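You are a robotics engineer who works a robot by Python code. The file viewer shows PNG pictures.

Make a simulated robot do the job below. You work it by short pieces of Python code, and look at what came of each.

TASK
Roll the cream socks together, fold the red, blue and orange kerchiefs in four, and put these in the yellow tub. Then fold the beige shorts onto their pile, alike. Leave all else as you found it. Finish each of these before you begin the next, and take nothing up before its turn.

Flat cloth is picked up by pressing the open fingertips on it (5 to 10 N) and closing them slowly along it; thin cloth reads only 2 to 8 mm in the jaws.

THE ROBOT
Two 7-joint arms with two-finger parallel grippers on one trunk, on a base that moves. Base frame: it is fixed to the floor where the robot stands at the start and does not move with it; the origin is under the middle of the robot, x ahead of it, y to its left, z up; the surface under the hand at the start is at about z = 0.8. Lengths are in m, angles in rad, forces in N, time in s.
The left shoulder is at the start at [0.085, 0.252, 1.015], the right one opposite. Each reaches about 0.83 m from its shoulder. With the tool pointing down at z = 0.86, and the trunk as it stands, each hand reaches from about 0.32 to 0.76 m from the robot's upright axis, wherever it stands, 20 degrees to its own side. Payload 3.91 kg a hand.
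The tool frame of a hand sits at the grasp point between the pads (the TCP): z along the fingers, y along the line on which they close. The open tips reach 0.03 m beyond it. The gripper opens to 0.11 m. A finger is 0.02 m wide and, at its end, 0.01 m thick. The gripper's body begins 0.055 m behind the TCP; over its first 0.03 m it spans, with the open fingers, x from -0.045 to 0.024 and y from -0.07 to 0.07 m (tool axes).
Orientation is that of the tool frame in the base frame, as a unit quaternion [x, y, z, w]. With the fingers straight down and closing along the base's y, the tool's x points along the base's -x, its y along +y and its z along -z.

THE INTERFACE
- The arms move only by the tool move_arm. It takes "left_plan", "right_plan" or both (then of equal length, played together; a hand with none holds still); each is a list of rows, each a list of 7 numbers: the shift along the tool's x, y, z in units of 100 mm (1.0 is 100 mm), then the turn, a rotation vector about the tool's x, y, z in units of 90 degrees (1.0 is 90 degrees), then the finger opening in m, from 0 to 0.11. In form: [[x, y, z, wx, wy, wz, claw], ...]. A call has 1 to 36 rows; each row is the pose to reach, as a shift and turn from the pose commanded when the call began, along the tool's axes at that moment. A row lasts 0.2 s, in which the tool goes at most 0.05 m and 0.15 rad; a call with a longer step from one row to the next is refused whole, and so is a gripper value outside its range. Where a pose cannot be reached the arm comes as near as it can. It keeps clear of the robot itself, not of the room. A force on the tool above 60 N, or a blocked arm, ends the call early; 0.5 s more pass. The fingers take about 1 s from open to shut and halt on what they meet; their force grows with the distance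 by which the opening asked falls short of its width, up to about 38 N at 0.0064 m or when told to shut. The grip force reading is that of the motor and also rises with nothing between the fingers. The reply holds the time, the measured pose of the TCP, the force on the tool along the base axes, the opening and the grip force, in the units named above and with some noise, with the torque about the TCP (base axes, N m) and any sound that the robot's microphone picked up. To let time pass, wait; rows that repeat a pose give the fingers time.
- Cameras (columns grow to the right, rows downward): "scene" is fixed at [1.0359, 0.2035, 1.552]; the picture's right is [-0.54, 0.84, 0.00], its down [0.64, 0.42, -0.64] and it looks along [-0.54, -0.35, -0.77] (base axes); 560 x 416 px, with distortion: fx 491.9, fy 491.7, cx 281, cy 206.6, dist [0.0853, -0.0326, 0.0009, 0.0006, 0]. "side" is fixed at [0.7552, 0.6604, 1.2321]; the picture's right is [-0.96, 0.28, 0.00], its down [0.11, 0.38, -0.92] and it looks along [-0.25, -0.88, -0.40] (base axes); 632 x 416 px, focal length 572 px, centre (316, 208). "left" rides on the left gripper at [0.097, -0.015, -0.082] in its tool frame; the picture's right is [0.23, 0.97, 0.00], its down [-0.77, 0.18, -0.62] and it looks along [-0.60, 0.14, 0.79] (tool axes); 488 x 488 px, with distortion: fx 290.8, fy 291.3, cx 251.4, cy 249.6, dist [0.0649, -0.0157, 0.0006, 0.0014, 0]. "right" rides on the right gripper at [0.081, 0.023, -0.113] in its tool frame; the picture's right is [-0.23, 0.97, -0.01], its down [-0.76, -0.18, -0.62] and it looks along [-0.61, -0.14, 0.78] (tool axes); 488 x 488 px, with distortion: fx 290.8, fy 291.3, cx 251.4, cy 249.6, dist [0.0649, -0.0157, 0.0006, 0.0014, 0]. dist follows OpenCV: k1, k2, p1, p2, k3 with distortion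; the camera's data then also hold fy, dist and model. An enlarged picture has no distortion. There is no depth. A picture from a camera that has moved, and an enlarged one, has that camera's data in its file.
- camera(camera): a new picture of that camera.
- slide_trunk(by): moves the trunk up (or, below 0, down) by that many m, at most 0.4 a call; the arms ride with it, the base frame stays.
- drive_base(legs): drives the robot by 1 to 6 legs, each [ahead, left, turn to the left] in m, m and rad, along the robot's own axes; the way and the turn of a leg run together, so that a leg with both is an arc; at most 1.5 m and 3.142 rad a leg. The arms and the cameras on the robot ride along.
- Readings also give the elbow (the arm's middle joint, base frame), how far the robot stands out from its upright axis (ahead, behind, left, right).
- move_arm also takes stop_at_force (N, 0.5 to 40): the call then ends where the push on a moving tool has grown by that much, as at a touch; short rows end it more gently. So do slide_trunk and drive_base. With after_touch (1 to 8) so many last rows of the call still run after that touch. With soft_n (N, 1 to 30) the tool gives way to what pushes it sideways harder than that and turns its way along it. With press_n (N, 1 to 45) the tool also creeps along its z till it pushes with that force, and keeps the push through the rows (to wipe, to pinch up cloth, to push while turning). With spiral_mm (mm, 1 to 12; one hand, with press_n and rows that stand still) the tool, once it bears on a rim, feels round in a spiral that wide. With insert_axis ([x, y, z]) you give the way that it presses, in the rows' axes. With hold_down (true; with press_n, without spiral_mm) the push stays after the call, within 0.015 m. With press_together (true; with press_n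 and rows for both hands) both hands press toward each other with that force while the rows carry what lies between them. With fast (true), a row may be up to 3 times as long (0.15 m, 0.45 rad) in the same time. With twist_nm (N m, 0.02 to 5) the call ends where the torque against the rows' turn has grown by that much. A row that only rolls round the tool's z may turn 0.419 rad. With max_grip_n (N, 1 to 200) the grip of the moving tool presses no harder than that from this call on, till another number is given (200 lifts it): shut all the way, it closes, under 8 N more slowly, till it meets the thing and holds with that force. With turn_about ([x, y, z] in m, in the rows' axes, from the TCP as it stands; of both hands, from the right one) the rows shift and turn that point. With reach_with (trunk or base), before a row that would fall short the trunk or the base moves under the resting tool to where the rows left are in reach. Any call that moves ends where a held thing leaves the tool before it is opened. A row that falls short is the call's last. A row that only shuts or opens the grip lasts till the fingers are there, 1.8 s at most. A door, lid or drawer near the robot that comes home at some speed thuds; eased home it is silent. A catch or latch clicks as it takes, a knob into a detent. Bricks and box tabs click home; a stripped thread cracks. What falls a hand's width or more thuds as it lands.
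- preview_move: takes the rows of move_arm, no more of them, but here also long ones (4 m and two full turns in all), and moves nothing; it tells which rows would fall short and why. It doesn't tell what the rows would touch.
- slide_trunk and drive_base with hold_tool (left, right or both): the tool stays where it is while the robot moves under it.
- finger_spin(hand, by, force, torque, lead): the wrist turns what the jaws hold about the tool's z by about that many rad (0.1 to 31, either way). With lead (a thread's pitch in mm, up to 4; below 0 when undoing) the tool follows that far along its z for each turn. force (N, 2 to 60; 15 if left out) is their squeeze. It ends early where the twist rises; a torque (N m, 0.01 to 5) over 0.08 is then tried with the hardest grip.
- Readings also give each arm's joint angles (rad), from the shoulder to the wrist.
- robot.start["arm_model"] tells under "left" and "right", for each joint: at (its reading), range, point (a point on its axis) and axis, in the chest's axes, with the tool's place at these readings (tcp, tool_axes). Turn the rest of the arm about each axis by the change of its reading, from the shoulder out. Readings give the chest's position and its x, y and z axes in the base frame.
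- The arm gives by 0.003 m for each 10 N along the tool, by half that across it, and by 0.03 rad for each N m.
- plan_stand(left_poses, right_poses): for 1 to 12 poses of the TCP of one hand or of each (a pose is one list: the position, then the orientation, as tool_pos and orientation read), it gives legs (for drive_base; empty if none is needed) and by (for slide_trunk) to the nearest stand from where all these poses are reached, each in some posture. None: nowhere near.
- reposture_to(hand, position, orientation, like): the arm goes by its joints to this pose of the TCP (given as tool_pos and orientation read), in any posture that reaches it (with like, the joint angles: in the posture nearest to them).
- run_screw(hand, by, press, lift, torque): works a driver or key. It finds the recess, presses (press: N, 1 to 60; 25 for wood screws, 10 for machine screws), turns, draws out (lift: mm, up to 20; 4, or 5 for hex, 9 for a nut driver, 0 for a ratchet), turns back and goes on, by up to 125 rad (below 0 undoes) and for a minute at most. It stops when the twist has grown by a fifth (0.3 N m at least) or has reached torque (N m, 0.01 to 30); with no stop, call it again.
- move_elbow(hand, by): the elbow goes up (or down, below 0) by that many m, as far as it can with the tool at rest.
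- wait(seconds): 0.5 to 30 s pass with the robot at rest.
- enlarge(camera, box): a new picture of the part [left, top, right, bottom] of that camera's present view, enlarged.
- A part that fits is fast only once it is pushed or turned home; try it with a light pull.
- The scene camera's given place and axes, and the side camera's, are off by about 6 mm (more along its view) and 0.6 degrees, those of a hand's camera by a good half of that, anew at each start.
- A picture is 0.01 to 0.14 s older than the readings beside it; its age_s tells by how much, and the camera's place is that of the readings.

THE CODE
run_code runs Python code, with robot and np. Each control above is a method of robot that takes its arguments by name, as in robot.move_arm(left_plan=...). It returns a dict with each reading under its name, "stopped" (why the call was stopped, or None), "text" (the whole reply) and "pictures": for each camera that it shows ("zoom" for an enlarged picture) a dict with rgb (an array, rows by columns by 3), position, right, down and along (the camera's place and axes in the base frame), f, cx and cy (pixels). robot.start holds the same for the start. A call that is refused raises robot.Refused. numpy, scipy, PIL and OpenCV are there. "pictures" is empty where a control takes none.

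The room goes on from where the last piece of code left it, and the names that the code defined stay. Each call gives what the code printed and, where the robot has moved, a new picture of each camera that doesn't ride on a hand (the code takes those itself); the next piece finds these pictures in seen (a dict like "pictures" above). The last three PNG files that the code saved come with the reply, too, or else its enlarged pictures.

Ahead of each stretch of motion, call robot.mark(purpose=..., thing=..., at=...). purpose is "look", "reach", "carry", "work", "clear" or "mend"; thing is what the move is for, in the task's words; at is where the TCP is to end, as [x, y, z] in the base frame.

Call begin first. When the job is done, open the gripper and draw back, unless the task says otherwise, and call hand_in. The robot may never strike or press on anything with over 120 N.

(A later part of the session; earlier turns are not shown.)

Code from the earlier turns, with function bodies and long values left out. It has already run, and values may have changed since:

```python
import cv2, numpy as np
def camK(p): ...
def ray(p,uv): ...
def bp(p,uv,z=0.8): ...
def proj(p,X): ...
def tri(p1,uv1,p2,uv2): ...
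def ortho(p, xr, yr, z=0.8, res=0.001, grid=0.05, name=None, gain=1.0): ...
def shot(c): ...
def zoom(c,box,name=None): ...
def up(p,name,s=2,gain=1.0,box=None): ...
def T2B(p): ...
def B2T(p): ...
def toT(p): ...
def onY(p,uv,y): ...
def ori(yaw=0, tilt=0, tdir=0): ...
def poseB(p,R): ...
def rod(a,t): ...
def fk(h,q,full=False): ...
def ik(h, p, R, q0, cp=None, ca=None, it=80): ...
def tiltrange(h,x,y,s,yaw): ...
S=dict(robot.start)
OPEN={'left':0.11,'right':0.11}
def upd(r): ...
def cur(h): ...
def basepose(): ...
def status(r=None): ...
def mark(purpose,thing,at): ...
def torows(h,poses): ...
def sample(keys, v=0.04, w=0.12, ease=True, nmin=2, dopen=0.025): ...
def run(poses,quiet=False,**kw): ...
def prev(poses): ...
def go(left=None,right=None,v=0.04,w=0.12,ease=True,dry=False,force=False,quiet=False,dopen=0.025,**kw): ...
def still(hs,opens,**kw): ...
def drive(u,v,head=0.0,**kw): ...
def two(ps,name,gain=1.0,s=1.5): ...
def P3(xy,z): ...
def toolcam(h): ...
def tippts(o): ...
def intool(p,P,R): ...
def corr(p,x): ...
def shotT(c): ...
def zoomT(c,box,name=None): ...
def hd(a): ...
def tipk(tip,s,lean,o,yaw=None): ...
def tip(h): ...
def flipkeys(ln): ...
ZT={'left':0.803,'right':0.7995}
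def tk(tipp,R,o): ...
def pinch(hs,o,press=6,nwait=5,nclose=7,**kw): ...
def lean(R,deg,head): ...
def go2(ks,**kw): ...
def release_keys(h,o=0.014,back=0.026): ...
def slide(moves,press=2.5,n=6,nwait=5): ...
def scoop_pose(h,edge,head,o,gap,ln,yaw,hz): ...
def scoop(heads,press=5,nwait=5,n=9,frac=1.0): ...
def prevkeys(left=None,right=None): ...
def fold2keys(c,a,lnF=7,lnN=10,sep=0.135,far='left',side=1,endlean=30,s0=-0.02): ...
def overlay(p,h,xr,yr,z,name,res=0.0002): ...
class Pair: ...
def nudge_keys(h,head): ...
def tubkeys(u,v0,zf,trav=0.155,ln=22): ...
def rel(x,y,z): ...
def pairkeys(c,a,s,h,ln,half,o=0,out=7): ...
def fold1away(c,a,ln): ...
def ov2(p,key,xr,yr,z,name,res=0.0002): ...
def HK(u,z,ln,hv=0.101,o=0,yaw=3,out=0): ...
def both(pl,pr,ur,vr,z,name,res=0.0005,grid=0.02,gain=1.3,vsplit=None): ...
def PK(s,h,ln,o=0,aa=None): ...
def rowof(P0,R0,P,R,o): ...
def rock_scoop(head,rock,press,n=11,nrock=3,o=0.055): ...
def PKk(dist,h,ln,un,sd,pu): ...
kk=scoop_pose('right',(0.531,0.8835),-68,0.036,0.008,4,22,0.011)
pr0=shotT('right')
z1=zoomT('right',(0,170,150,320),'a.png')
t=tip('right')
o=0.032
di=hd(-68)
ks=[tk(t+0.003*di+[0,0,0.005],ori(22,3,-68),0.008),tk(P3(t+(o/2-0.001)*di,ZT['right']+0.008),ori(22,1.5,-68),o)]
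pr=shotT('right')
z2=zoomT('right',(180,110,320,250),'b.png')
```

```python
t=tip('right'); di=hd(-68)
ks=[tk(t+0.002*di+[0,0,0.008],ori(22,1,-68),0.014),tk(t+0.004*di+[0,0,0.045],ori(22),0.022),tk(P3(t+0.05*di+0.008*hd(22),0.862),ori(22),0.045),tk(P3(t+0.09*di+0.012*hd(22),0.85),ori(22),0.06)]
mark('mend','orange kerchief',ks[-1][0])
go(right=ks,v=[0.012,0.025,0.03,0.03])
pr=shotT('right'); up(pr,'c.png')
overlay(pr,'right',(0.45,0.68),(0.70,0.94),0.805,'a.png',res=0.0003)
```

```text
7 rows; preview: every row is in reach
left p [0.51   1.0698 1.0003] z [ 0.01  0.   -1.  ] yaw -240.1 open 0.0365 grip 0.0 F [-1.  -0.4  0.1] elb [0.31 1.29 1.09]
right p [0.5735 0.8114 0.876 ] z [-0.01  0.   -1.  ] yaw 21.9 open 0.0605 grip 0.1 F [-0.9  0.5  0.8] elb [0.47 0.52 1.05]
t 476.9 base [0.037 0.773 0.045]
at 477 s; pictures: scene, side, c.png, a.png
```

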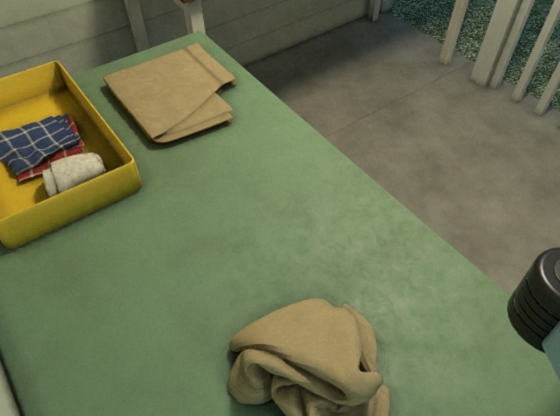

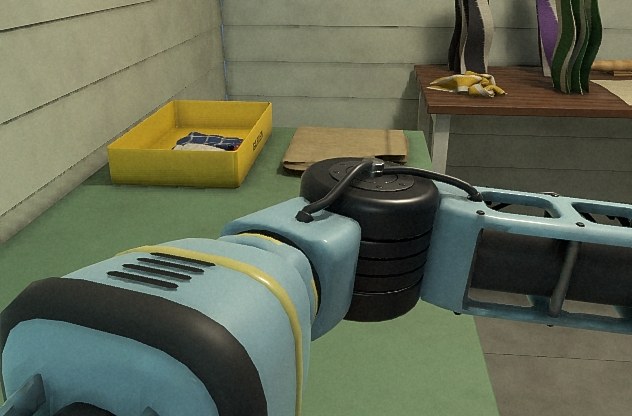

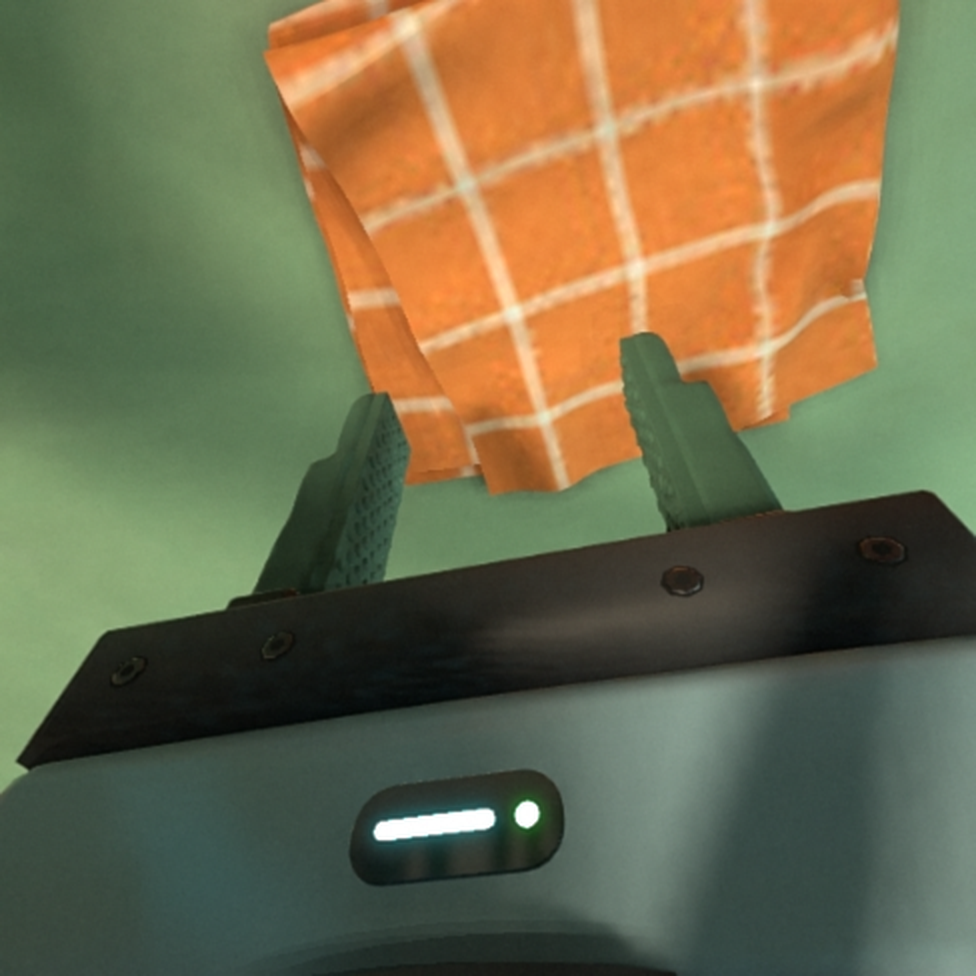

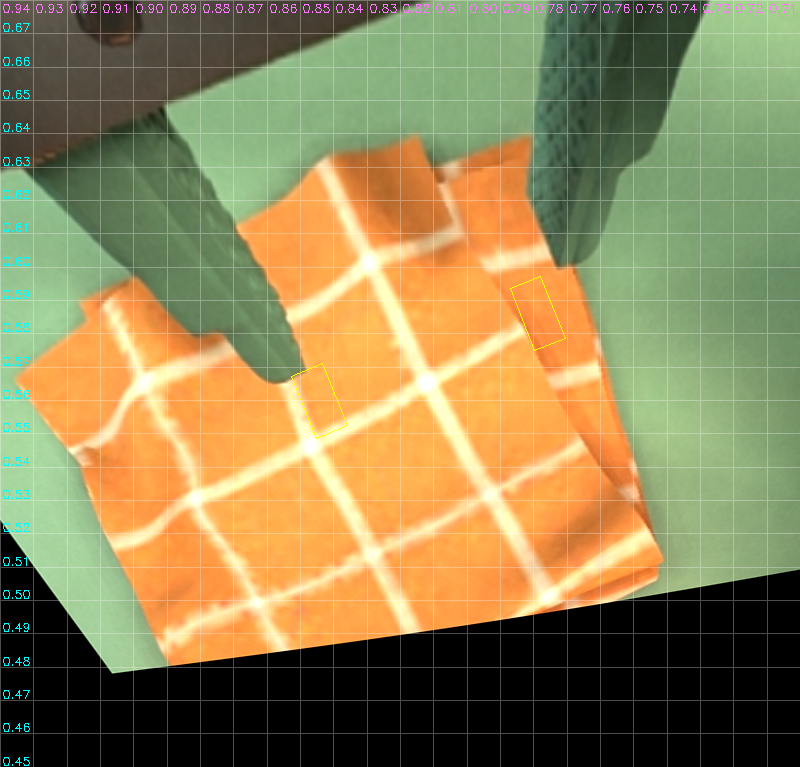

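```python
o=0.06; do=hd(-67); st=np.array([0.607,0.773,0]); cc=st-(o/2+0.005)*do
kk=tk(P3(cc,ZT['right']+0.010),ori(23,0.7,113),o)
mark('mend','orange kerchief',kk[0]+0.012*do-[0,0,0.008])
go(right=[kk],v=0.02)
def part_scoop(h,head,sweep,press=5,nwait=4,n=5):
    P,R=cur(h); o=OPEN[h]; dl=R.inv().apply(hd(head))*10
    rows=[[0,0,0,0,0,0,o]]*nwait+[[float(x) for x in list(dl*sweep/2*(i+1)/n)+[0,0,0,o-sweep*(i+1)/n]] for i in range(n)]
    OPEN[h]=o-sweep; r=upd(robot.move_arm(**{h+'_plan':rows},press_n=press)); status(r); return r
r=part_scoop('right',-67,0.023,press=5)
pr=shotT('right'); up(pr,'c.png')
overlay(pr,'right',(0.45,0.68),(0.70,0.94),0.805,'a.png',res=0.0003)
```

```text
4 rows; preview: every row is in reach
left p [0.51   1.0698 1.0003] z [ 0.01  0.   -1.  ] yaw -240.1 open 0.0365 grip 0.0 F [-0.6 -0.4  0. ] elb [0.31 1.29 1.09]
right p [0.5937 0.8059 0.8394] z [-0.    0.01 -1.  ] yaw 23.3 open 0.0605 grip 0.1 F [-0.9  0.6  0.8] elb [0.47 0.52 1.03]
t 478.2 base [0.037 0.773 0.045]
left p [0.5098 1.0699 1.0004] z [ 0.01  0.   -1.  ] yaw -240.1 open 0.0365 grip 0.0 F [-0.9 -0.2 -0.1] elb [0.31 1.29 1.09]
right p [0.597  0.7957 0.8307] z [ 0.    0.01 -1.  ] yaw 23.2 open 0.0375 grip 0.5 F [-0.7  1.5  3.4] elb [0.47 0.51 1.02]
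t 480.3 base [0.037 0.773 0.045]
at 480 s; pictures: scene, side, c.png, a.png
```

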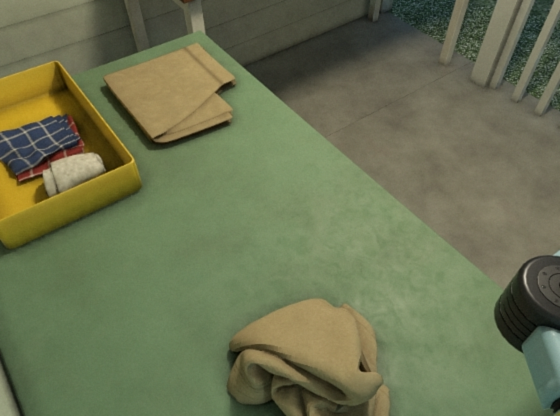

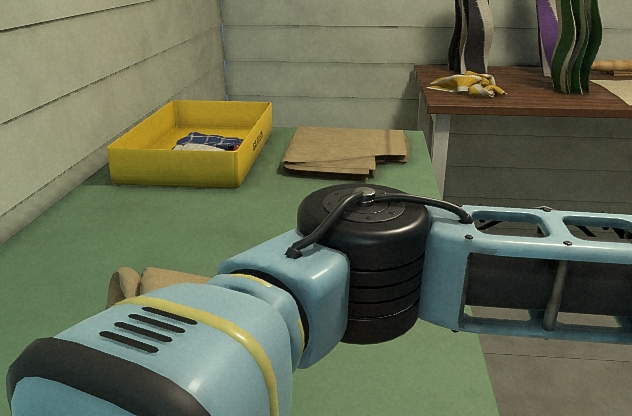

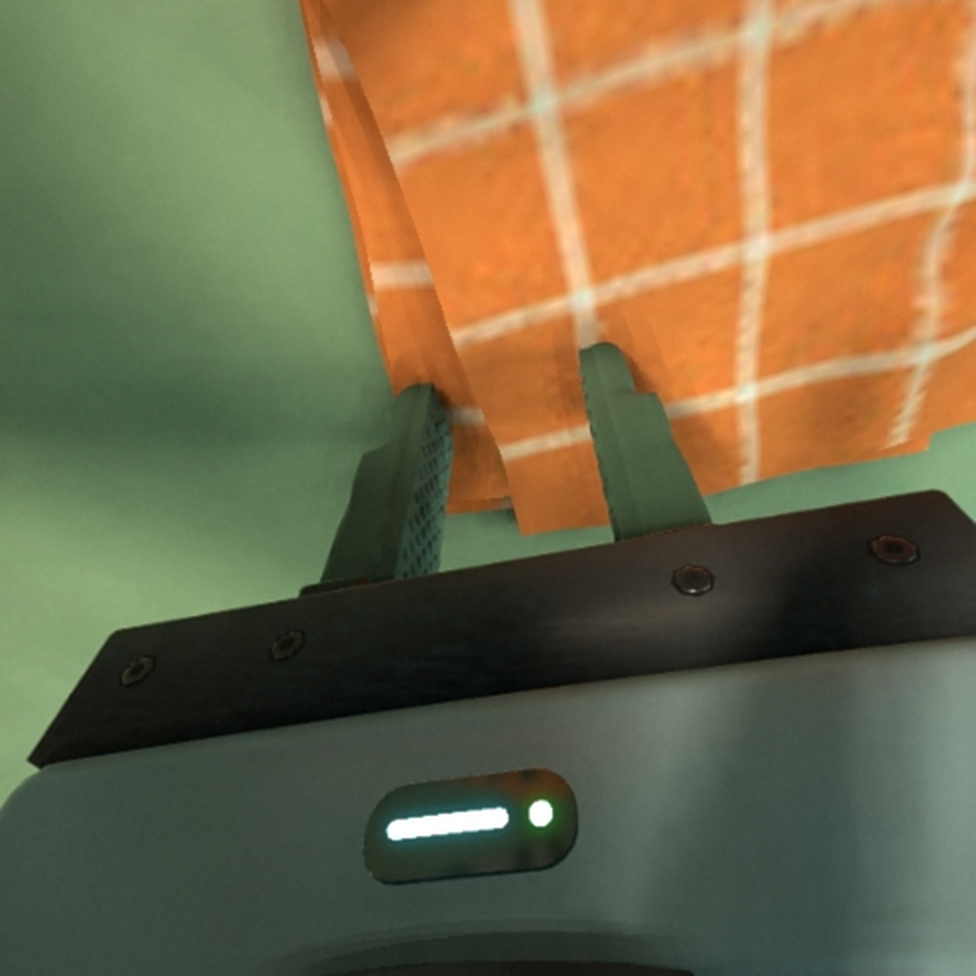

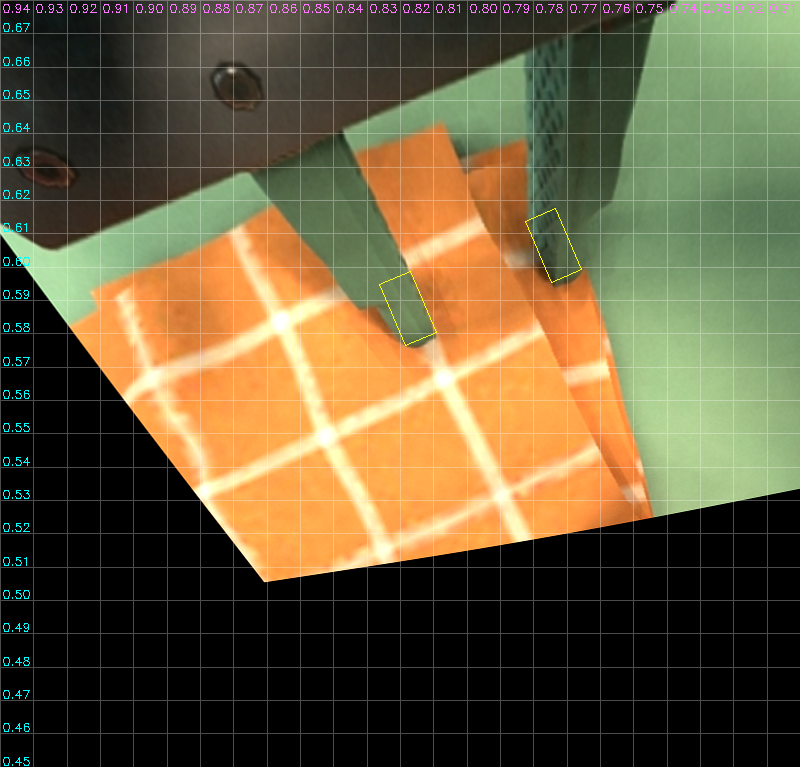

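```python
r=part_scoop('right',-67,0.016,press=7,nwait=1,n=5)
pr=shotT('right'); up(pr,'c.png')
overlay(pr,'right',(0.45,0.68),(0.70,0.94),0.805,'a.png',res=0.0003)
```

```text
left p [0.5096 1.07   1.0003] z [ 0.01  0.   -1.  ] yaw -240.1 open 0.0365 grip 0.1 F [-0.5 -0.5 -0.1] elb [0.31 1.29 1.09]
right p [0.6009 0.7891 0.8306] z [-0.    0.01 -1.  ] yaw 23.3 open 0.0205 grip 2.4 F [-2.4  2.1  7.1] elb [0.47 0.51 1.02]
t 481.9 base [0.037 0.773 0.045]
at 482 s; pictures: scene, side, c.png, a.png
```

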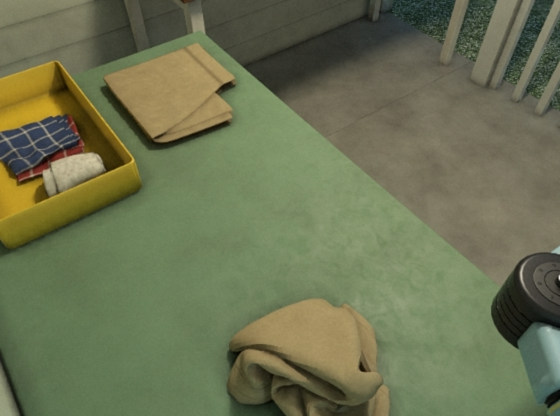

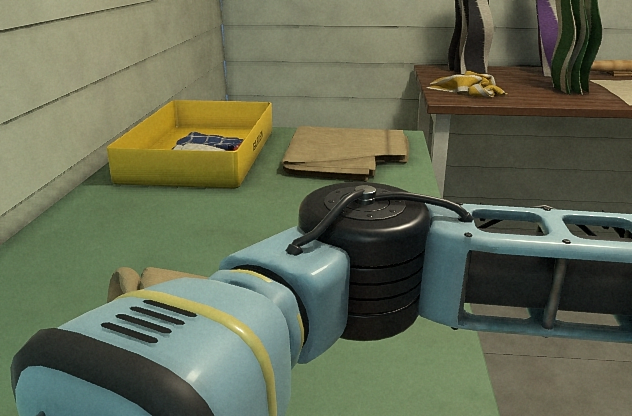

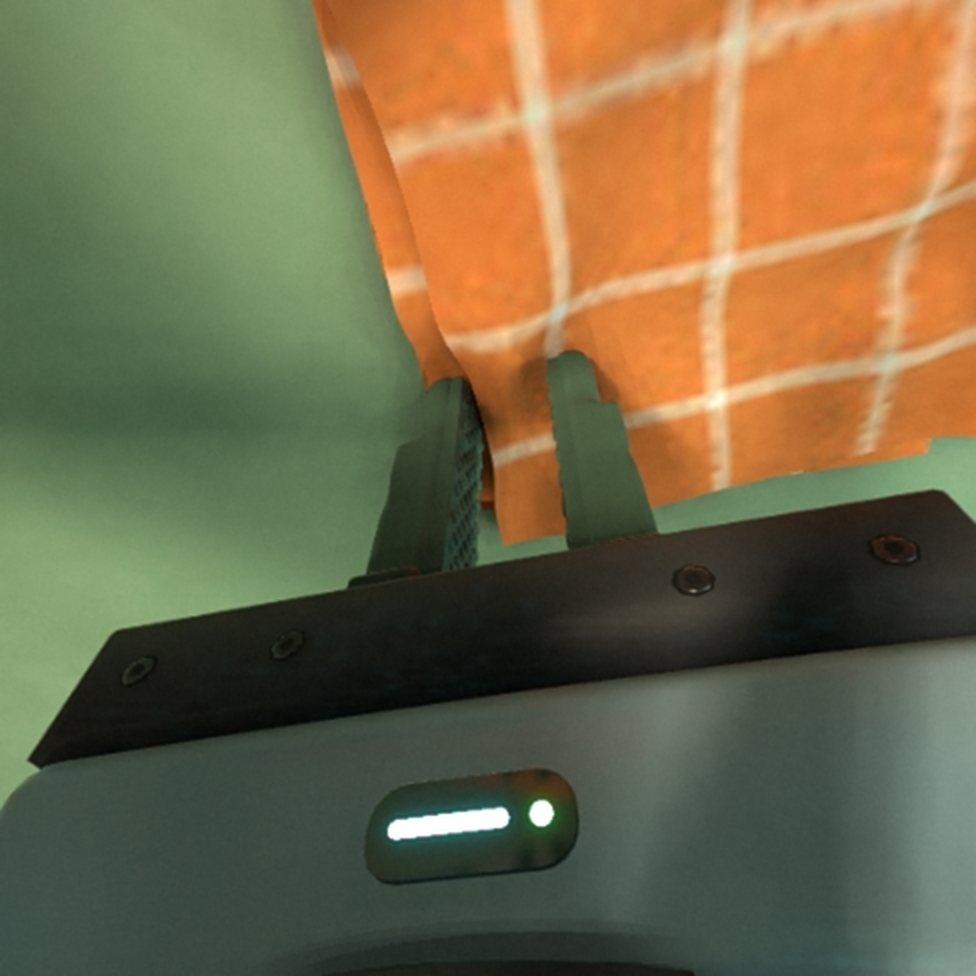

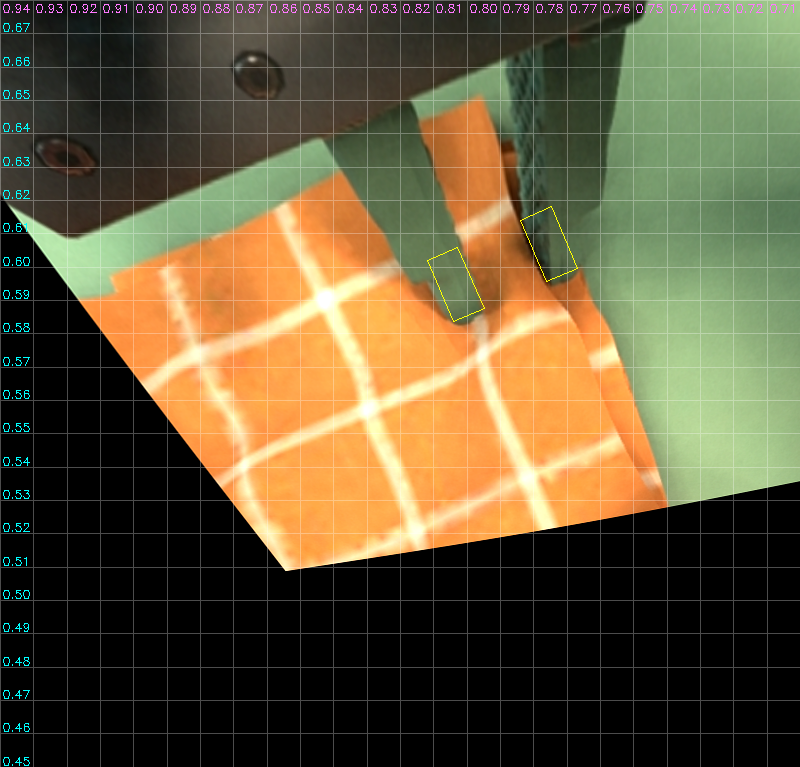

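```python
t=tip('right')
ks=[tk(t+[0,0,0.018],ori(23),0.0245),tk(P3(t+0.04*hd(125),0.85),ori(23),0.038),tk((0.537,0.872,0.85),ori(23,2,-67),0.05)]
mark('reach','orange kerchief',ks[-1][0])
go(right=ks,v=[0.015,0.03,0.03])
pr=shotT('right'); up(pr,'c.png')
overlay(pr,'right',(0.45,0.68),(0.70,0.94),0.805,'a.png',res=0.0003)
```

```text
7 rows; preview: every row is in reach
left p [0.5101 1.0699 1.0002] z [ 0.01  0.   -1.  ] yaw -240.1 open 0.0365 grip 0.1 F [-0.8 -0.3  0.1] elb [0.31 1.28 1.09]
right p [0.5365 0.8724 0.8765] z [ 0.01 -0.03 -1.  ] yaw 22.8 open 0.0532 grip 0.1 F [-0.9  0.6  0.7] elb [0.46 0.58 1.05]
t 483.9 base [0.037 0.773 0.045]
at 484 s; pictures: scene, side, c.png, a.png
```

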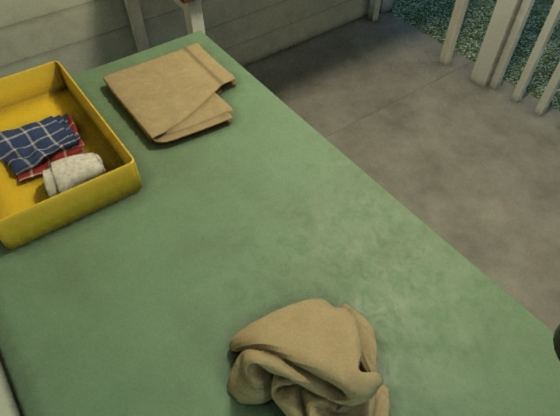

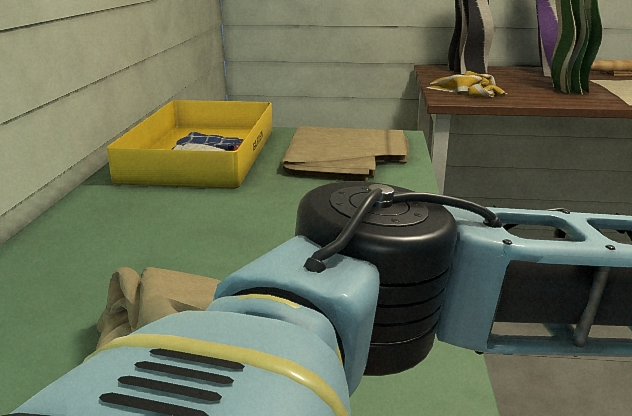

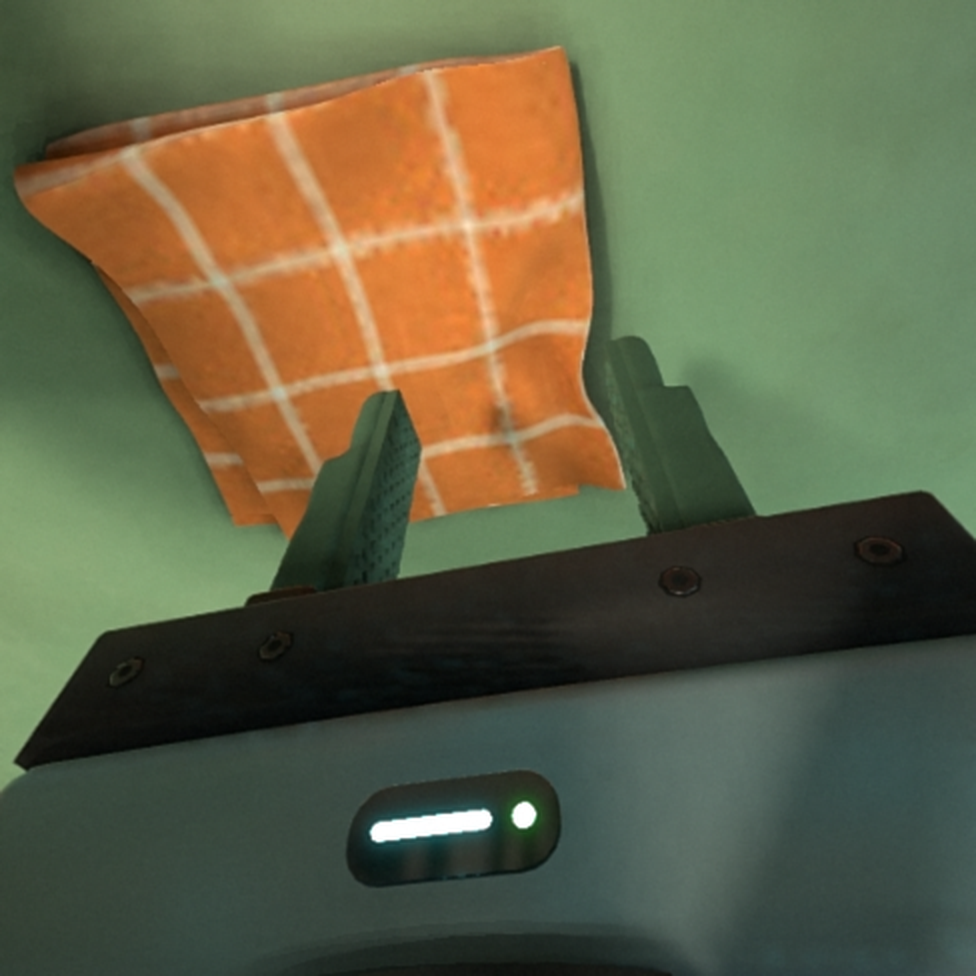

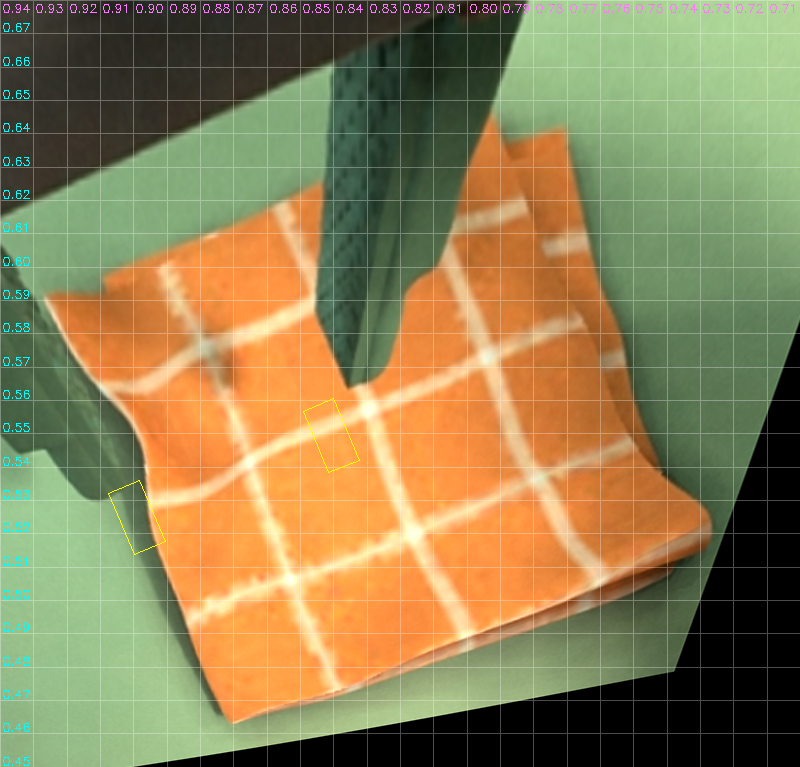

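```python
kk=scoop_pose('right',(0.5285,0.8935),-68,0.04,0.007,1.0,22,0.008)
mark('reach','orange kerchief',kk[0])
go(right=[kk],v=0.02)
pr0=shotT('right')
r=scoop({'right':-68},press=6,nwait=5,n=8)
pr=shotT('right'); z2=zoomT('right',(180,110,320,250),'b.png'); two([pr0,pr],'c.png')
```

```text
4 rows; preview: every row is in reach
left p [0.51   1.0698 1.0003] z [ 0.01  0.   -1.  ] yaw -240.1 open 0.0365 grip 0.1 F [-0.6 -0.3  0. ] elb [0.31 1.29 1.09]
right p [0.5337 0.8816 0.8367] z [ 0.01 -0.02 -1.  ] yaw 22.3 open 0.0403 grip 0.0 F [-1.   0.5  0.5] elb [0.46 0.58 1.03]
t 485.5 base [0.037 0.773 0.045]
left p [0.5096 1.0699 1.0004] z [ 0.01  0.   -1.  ] yaw -240.1 open 0.0365 grip 0.1 F [-0.9 -0.6  0. ] elb [0.31 1.29 1.09]
right p [0.5404 0.8638 0.8306] z [ 0.01 -0.01 -1.  ] yaw 22.5 open 0.003 grip 7.2 F [-1.5  1.7  6. ] elb [0.47 0.57 1.02]
t 488.7 base [0.037 0.773 0.045]
at 489 s; pictures: scene, side, b.png, c.png
```

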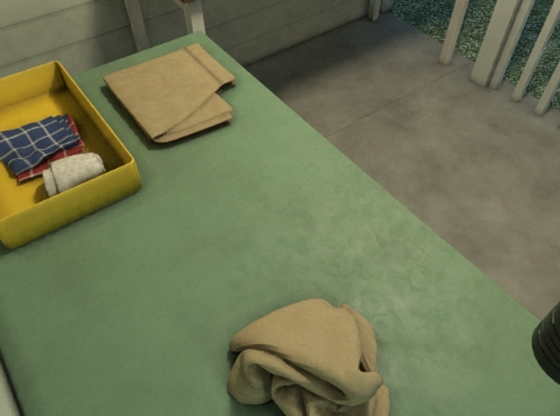

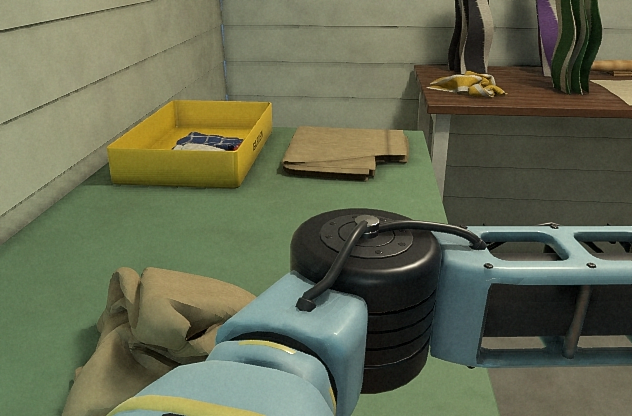

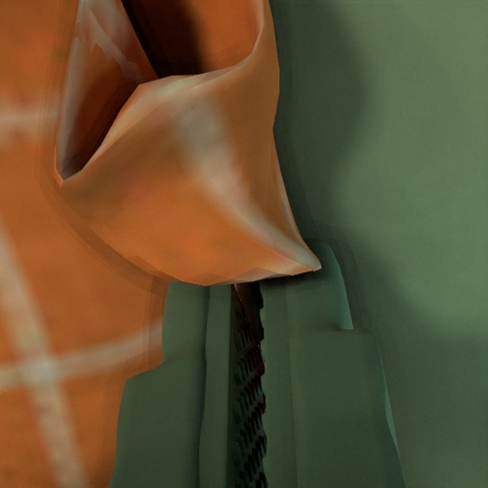

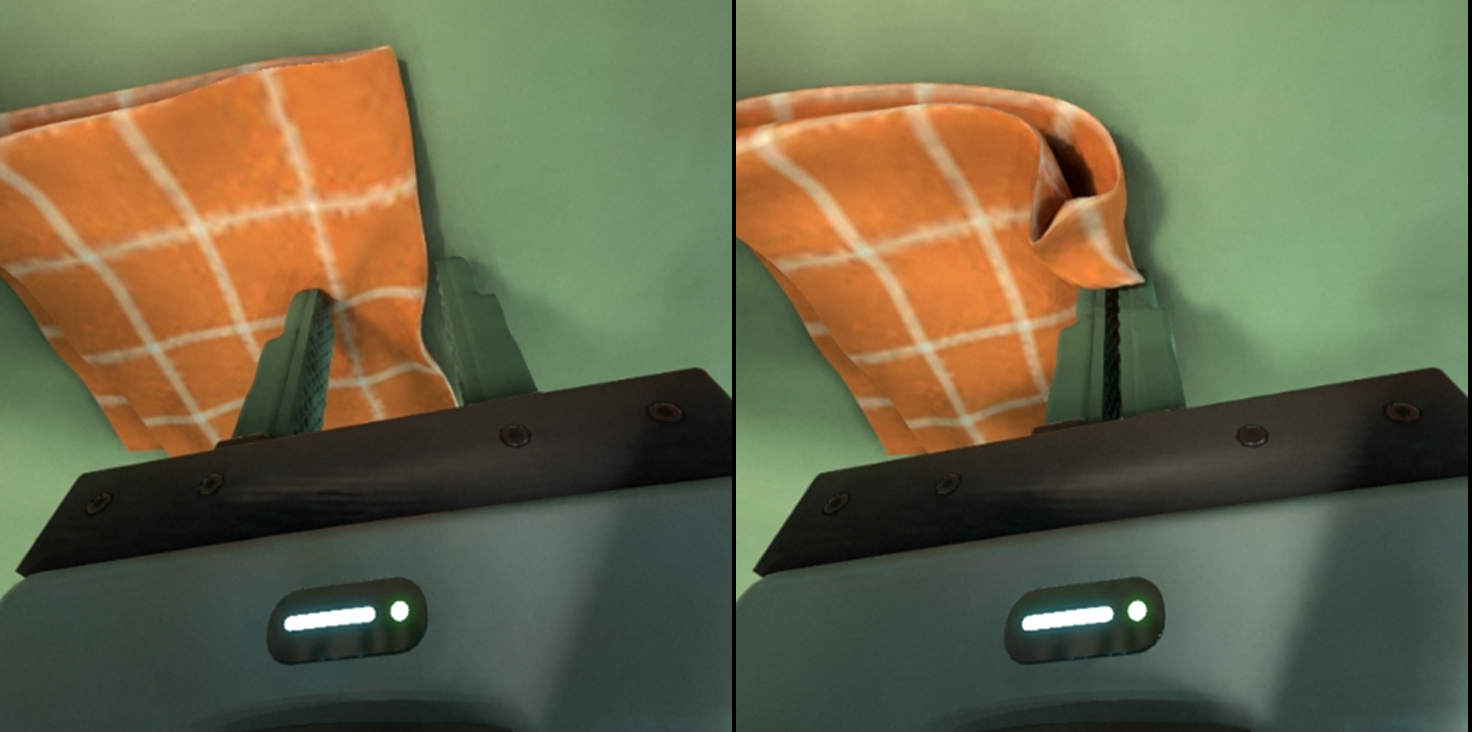

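```python
t=tip('right')
K_=[tk(t+0.004*hd(112)+[0,0,0.035],ori(22),0),tk(t+0.03*hd(-68)+[0,0,0.12],ori(18),0),tk(t+0.09*hd(-68)+[0,0,0.20],ori(12),0),tk(rel(0.61,-0.27,1.07),ori(2.5),0)]
mark('carry','orange kerchief',K_[-1][0])
go(right=K_,v=[0.025,0.035,0.04,0.04])
pr=shotT('right'); up(pr,'c.png')
```

```text
15 rows; preview: every row is in reach
left p [0.5101 1.0697 1.0003] z [ 0.01  0.   -1.  ] yaw -240.1 open 0.0365 grip 0.2 F [-1.  -0.3  0.2] elb [0.31 1.29 1.09]
right p [0.6577 0.5315 1.1005] z [-0.   -0.01 -1.  ] yaw 2.5 open 0.0027 grip 6.4 F [ 0.3  0.2 -0.4] elb [0.41 0.4  1.16]
t 492.1 base [0.037 0.773 0.045]
at 493 s; pictures: scene, side, c.png
```

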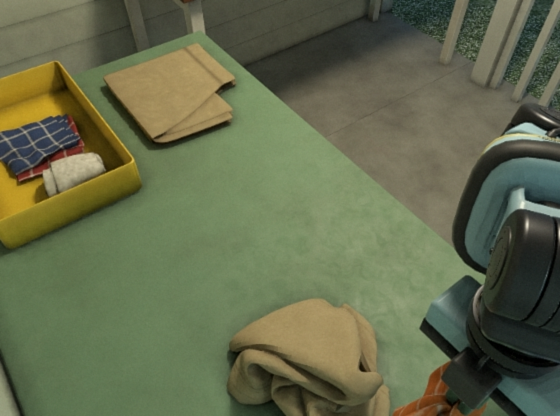

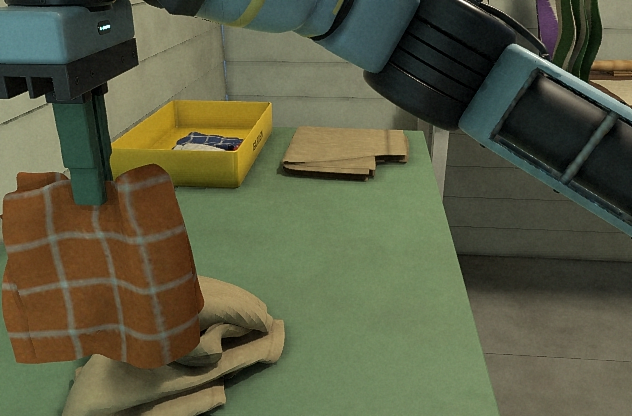

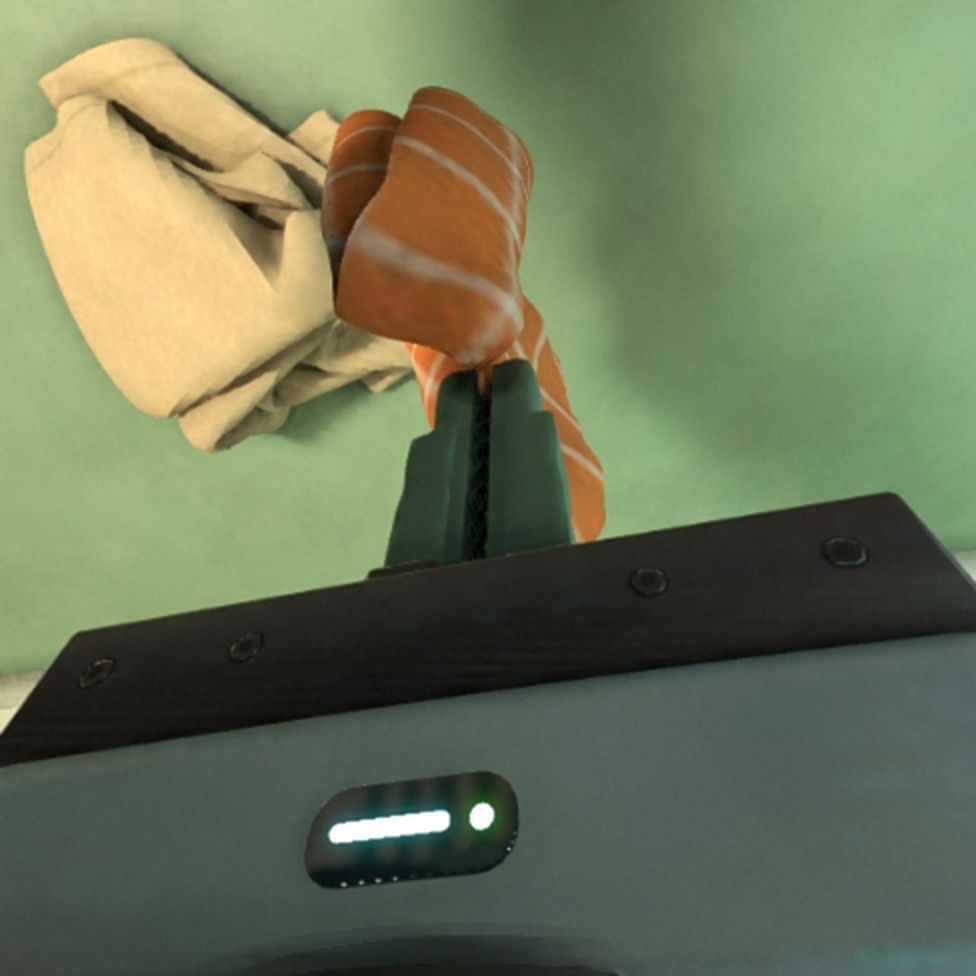

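```python
mark('carry','orange kerchief',(0.81,-0.465,1.10))
drive(0.195,-0.195)
pr=shotT('right'); up(pr,'c.png')
pz=zoomT('side',(100,0,300,200),'a.png')
```

```text
left p [0.6785 0.0815 1.0004] z [ 0.01  0.   -1.  ] yaw -243.0 open 0.0365 grip 0.1 F [-0.7 -0.3 -0.3] elb [0.49 0.31 1.09]
right p [ 0.7991 -0.463   1.1003] z [-0.   -0.01 -1.  ] yaw -0.9 open 0.0027 grip 6.4 F [ 0.5  0.1 -0.2] elb [ 0.55 -0.58  1.15]
t 501.9 base [ 0.189 -0.19   0.001]
at 503 s; pictures: scene, side, c.png, a.png
```

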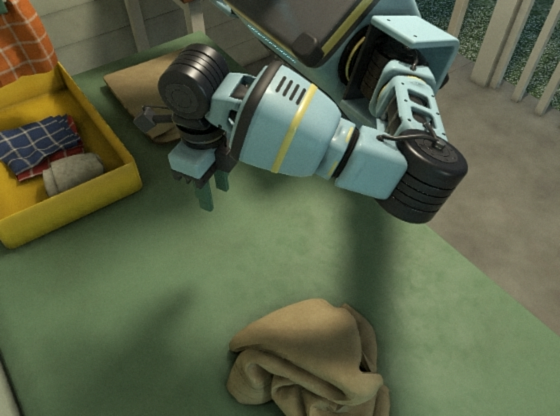

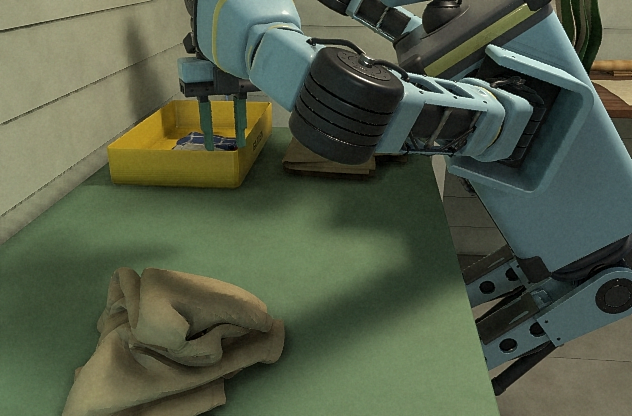

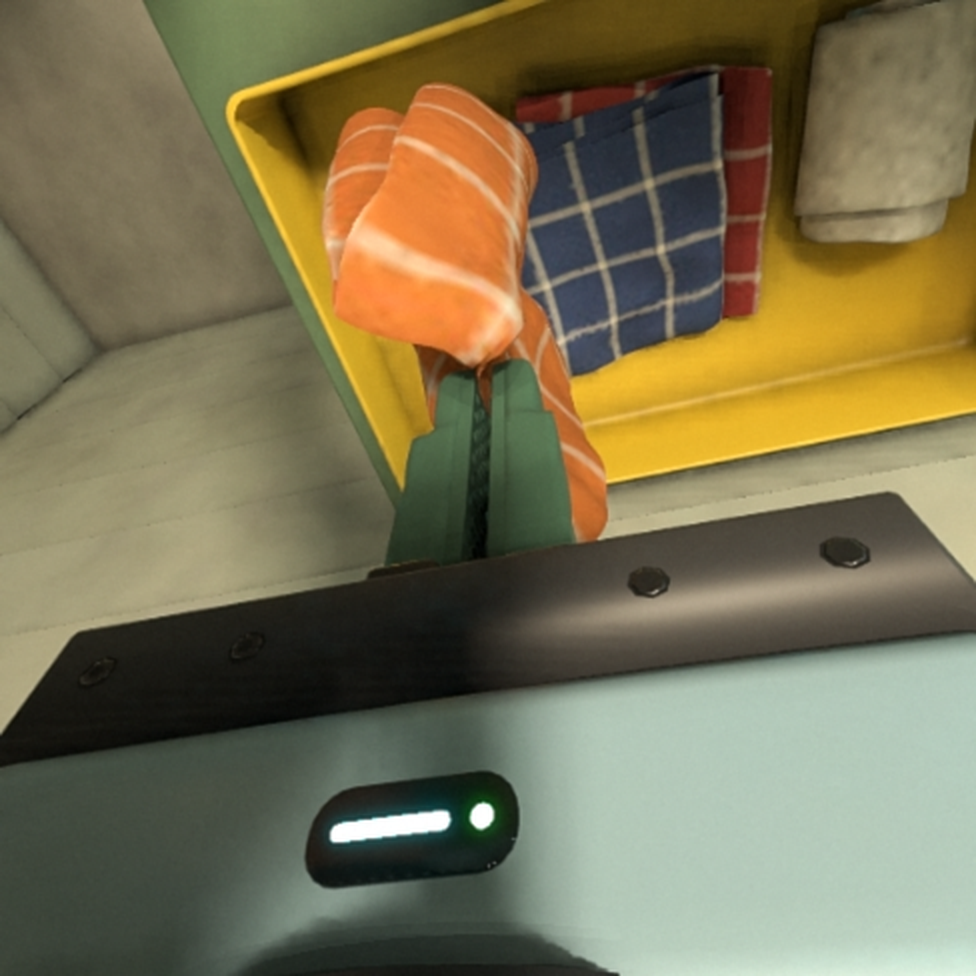

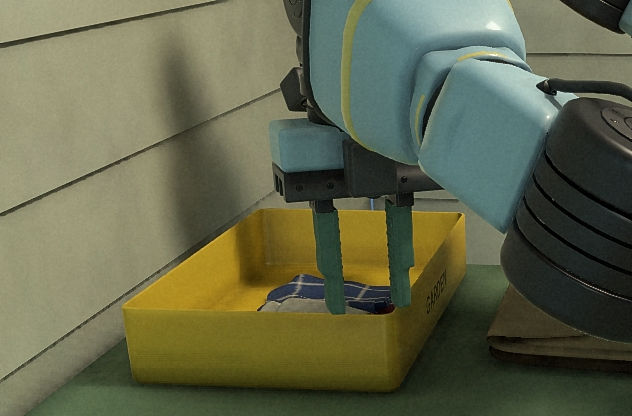

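```python
v0=-0.495; zf=0.811; u=0.845
Lk=lambda dv,h,l:tk((u,v0+dv,zf+h),ori(0,-l,90),0)
ks=[Lk(0,0.175,0),Lk(0.003,0.137,5),Lk(0.024,0.112,14),Lk(0.057,0.085,20),Lk(0.097,0.05,24),Lk(0.135,0.019,25)]
mark('carry','orange kerchief',ks[-1][0])
go(right=ks,v=[0.025,0.02,0.016,0.016,0.016,0.016])
pr=shotT('right'); up(pr,'c.png')
pz=zoomT('scene',(0,80,130,230),'a.png')
```

```text
20 rows; preview: every row is in reach
left p [0.6784 0.0821 1.0004] z [ 0.01  0.   -1.  ] yaw -243.0 open 0.0365 grip 0.1 F [-1.1 -0.2  0. ] elb [0.49 0.31 1.09]
right p [ 0.845  -0.347   0.8571] z [ 0.   -0.42 -0.91] yaw -0.1 open 0.0027 grip 5.6 F [ 0.  -0.3 -0.1] elb [ 0.61 -0.46  1.05]
t 507.7 base [ 0.189 -0.19   0.001]
at 508 s; pictures: scene, side, c.png, a.png
```

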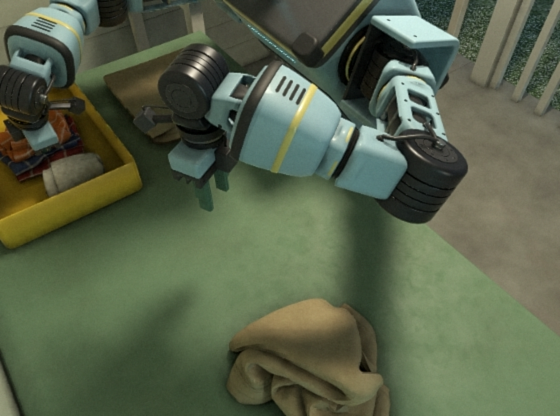

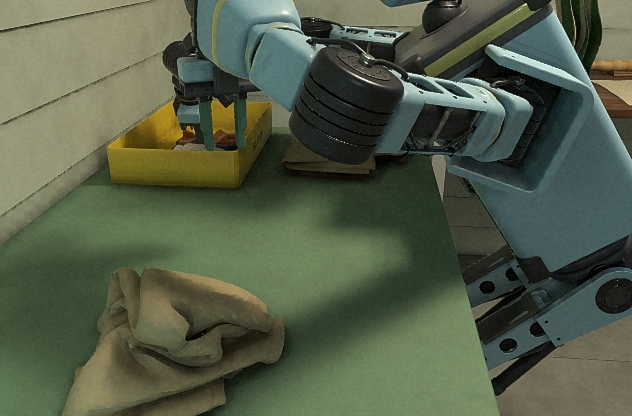

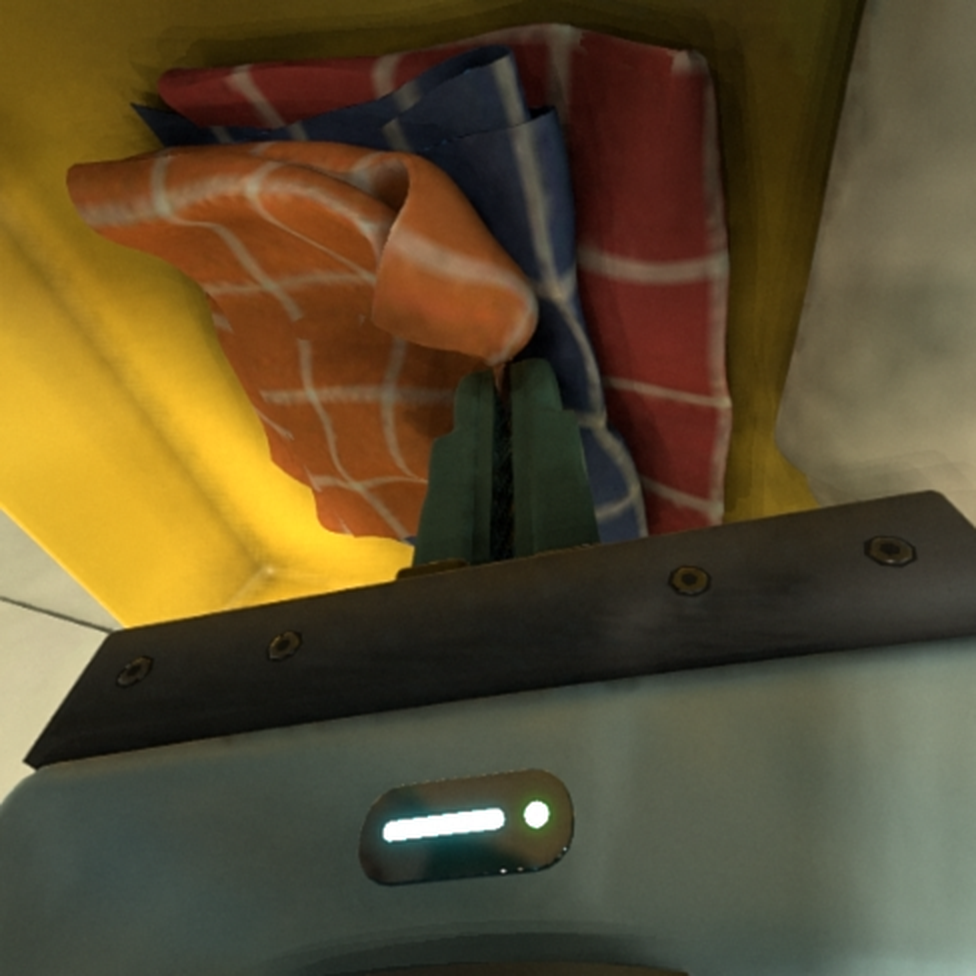

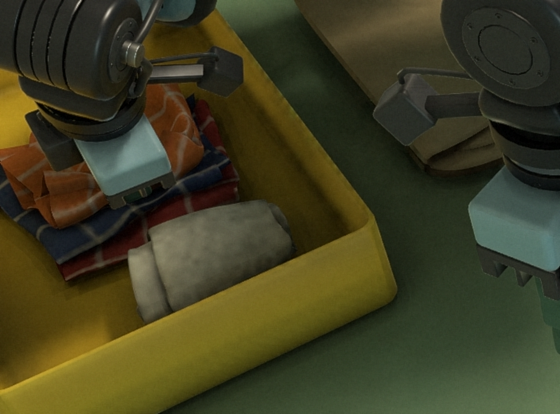

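```python
t=tip('right')
ks=[tk(t+[0,0.014,0.004],ori(0,-20,90),0.024),tk(t+[0,0.034,0.001],ori(0,-14,90),0.026),tk(t+[0,0.05,0.012],ori(0,-10,90),0.026),tk(t+[-0.005,0.04,0.05],ori(0,-4,90),0.03),tk((0.82,-0.35,0.915),ori(0),0.036)]
mark('clear','orange kerchief',ks[-1][0])
go(right=ks,v=[0.012,0.012,0.015,0.03,0.035])
pr=shotT('right'); up(pr,'c.png')
pz=zoomT('scene',(0,80,130,230),'a.png')
ortho(pr,(0.74,0.97),(-0.55,-0.28),z=0.82,res=0.0004,grid=0.02,name='b.png',gain=1.3)
```

```text
9 rows; preview: every row is in reach
left p [0.6784 0.0822 1.0004] z [ 0.01  0.   -1.  ] yaw -242.9 open 0.0365 grip 0.1 F [-1.  -0.1 -0.3] elb [0.49 0.31 1.09]
right p [ 0.8197 -0.3489  0.9456] z [ 0. -0. -1.] yaw -0.0 open 0.0357 grip 0.2 F [ 0.2  0.4 -0.3] elb [ 0.59 -0.54  1.08]
t 510.3 base [ 0.189 -0.19   0.001]
at 510 s; pictures: scene, side, c.png, a.png, b.png
```

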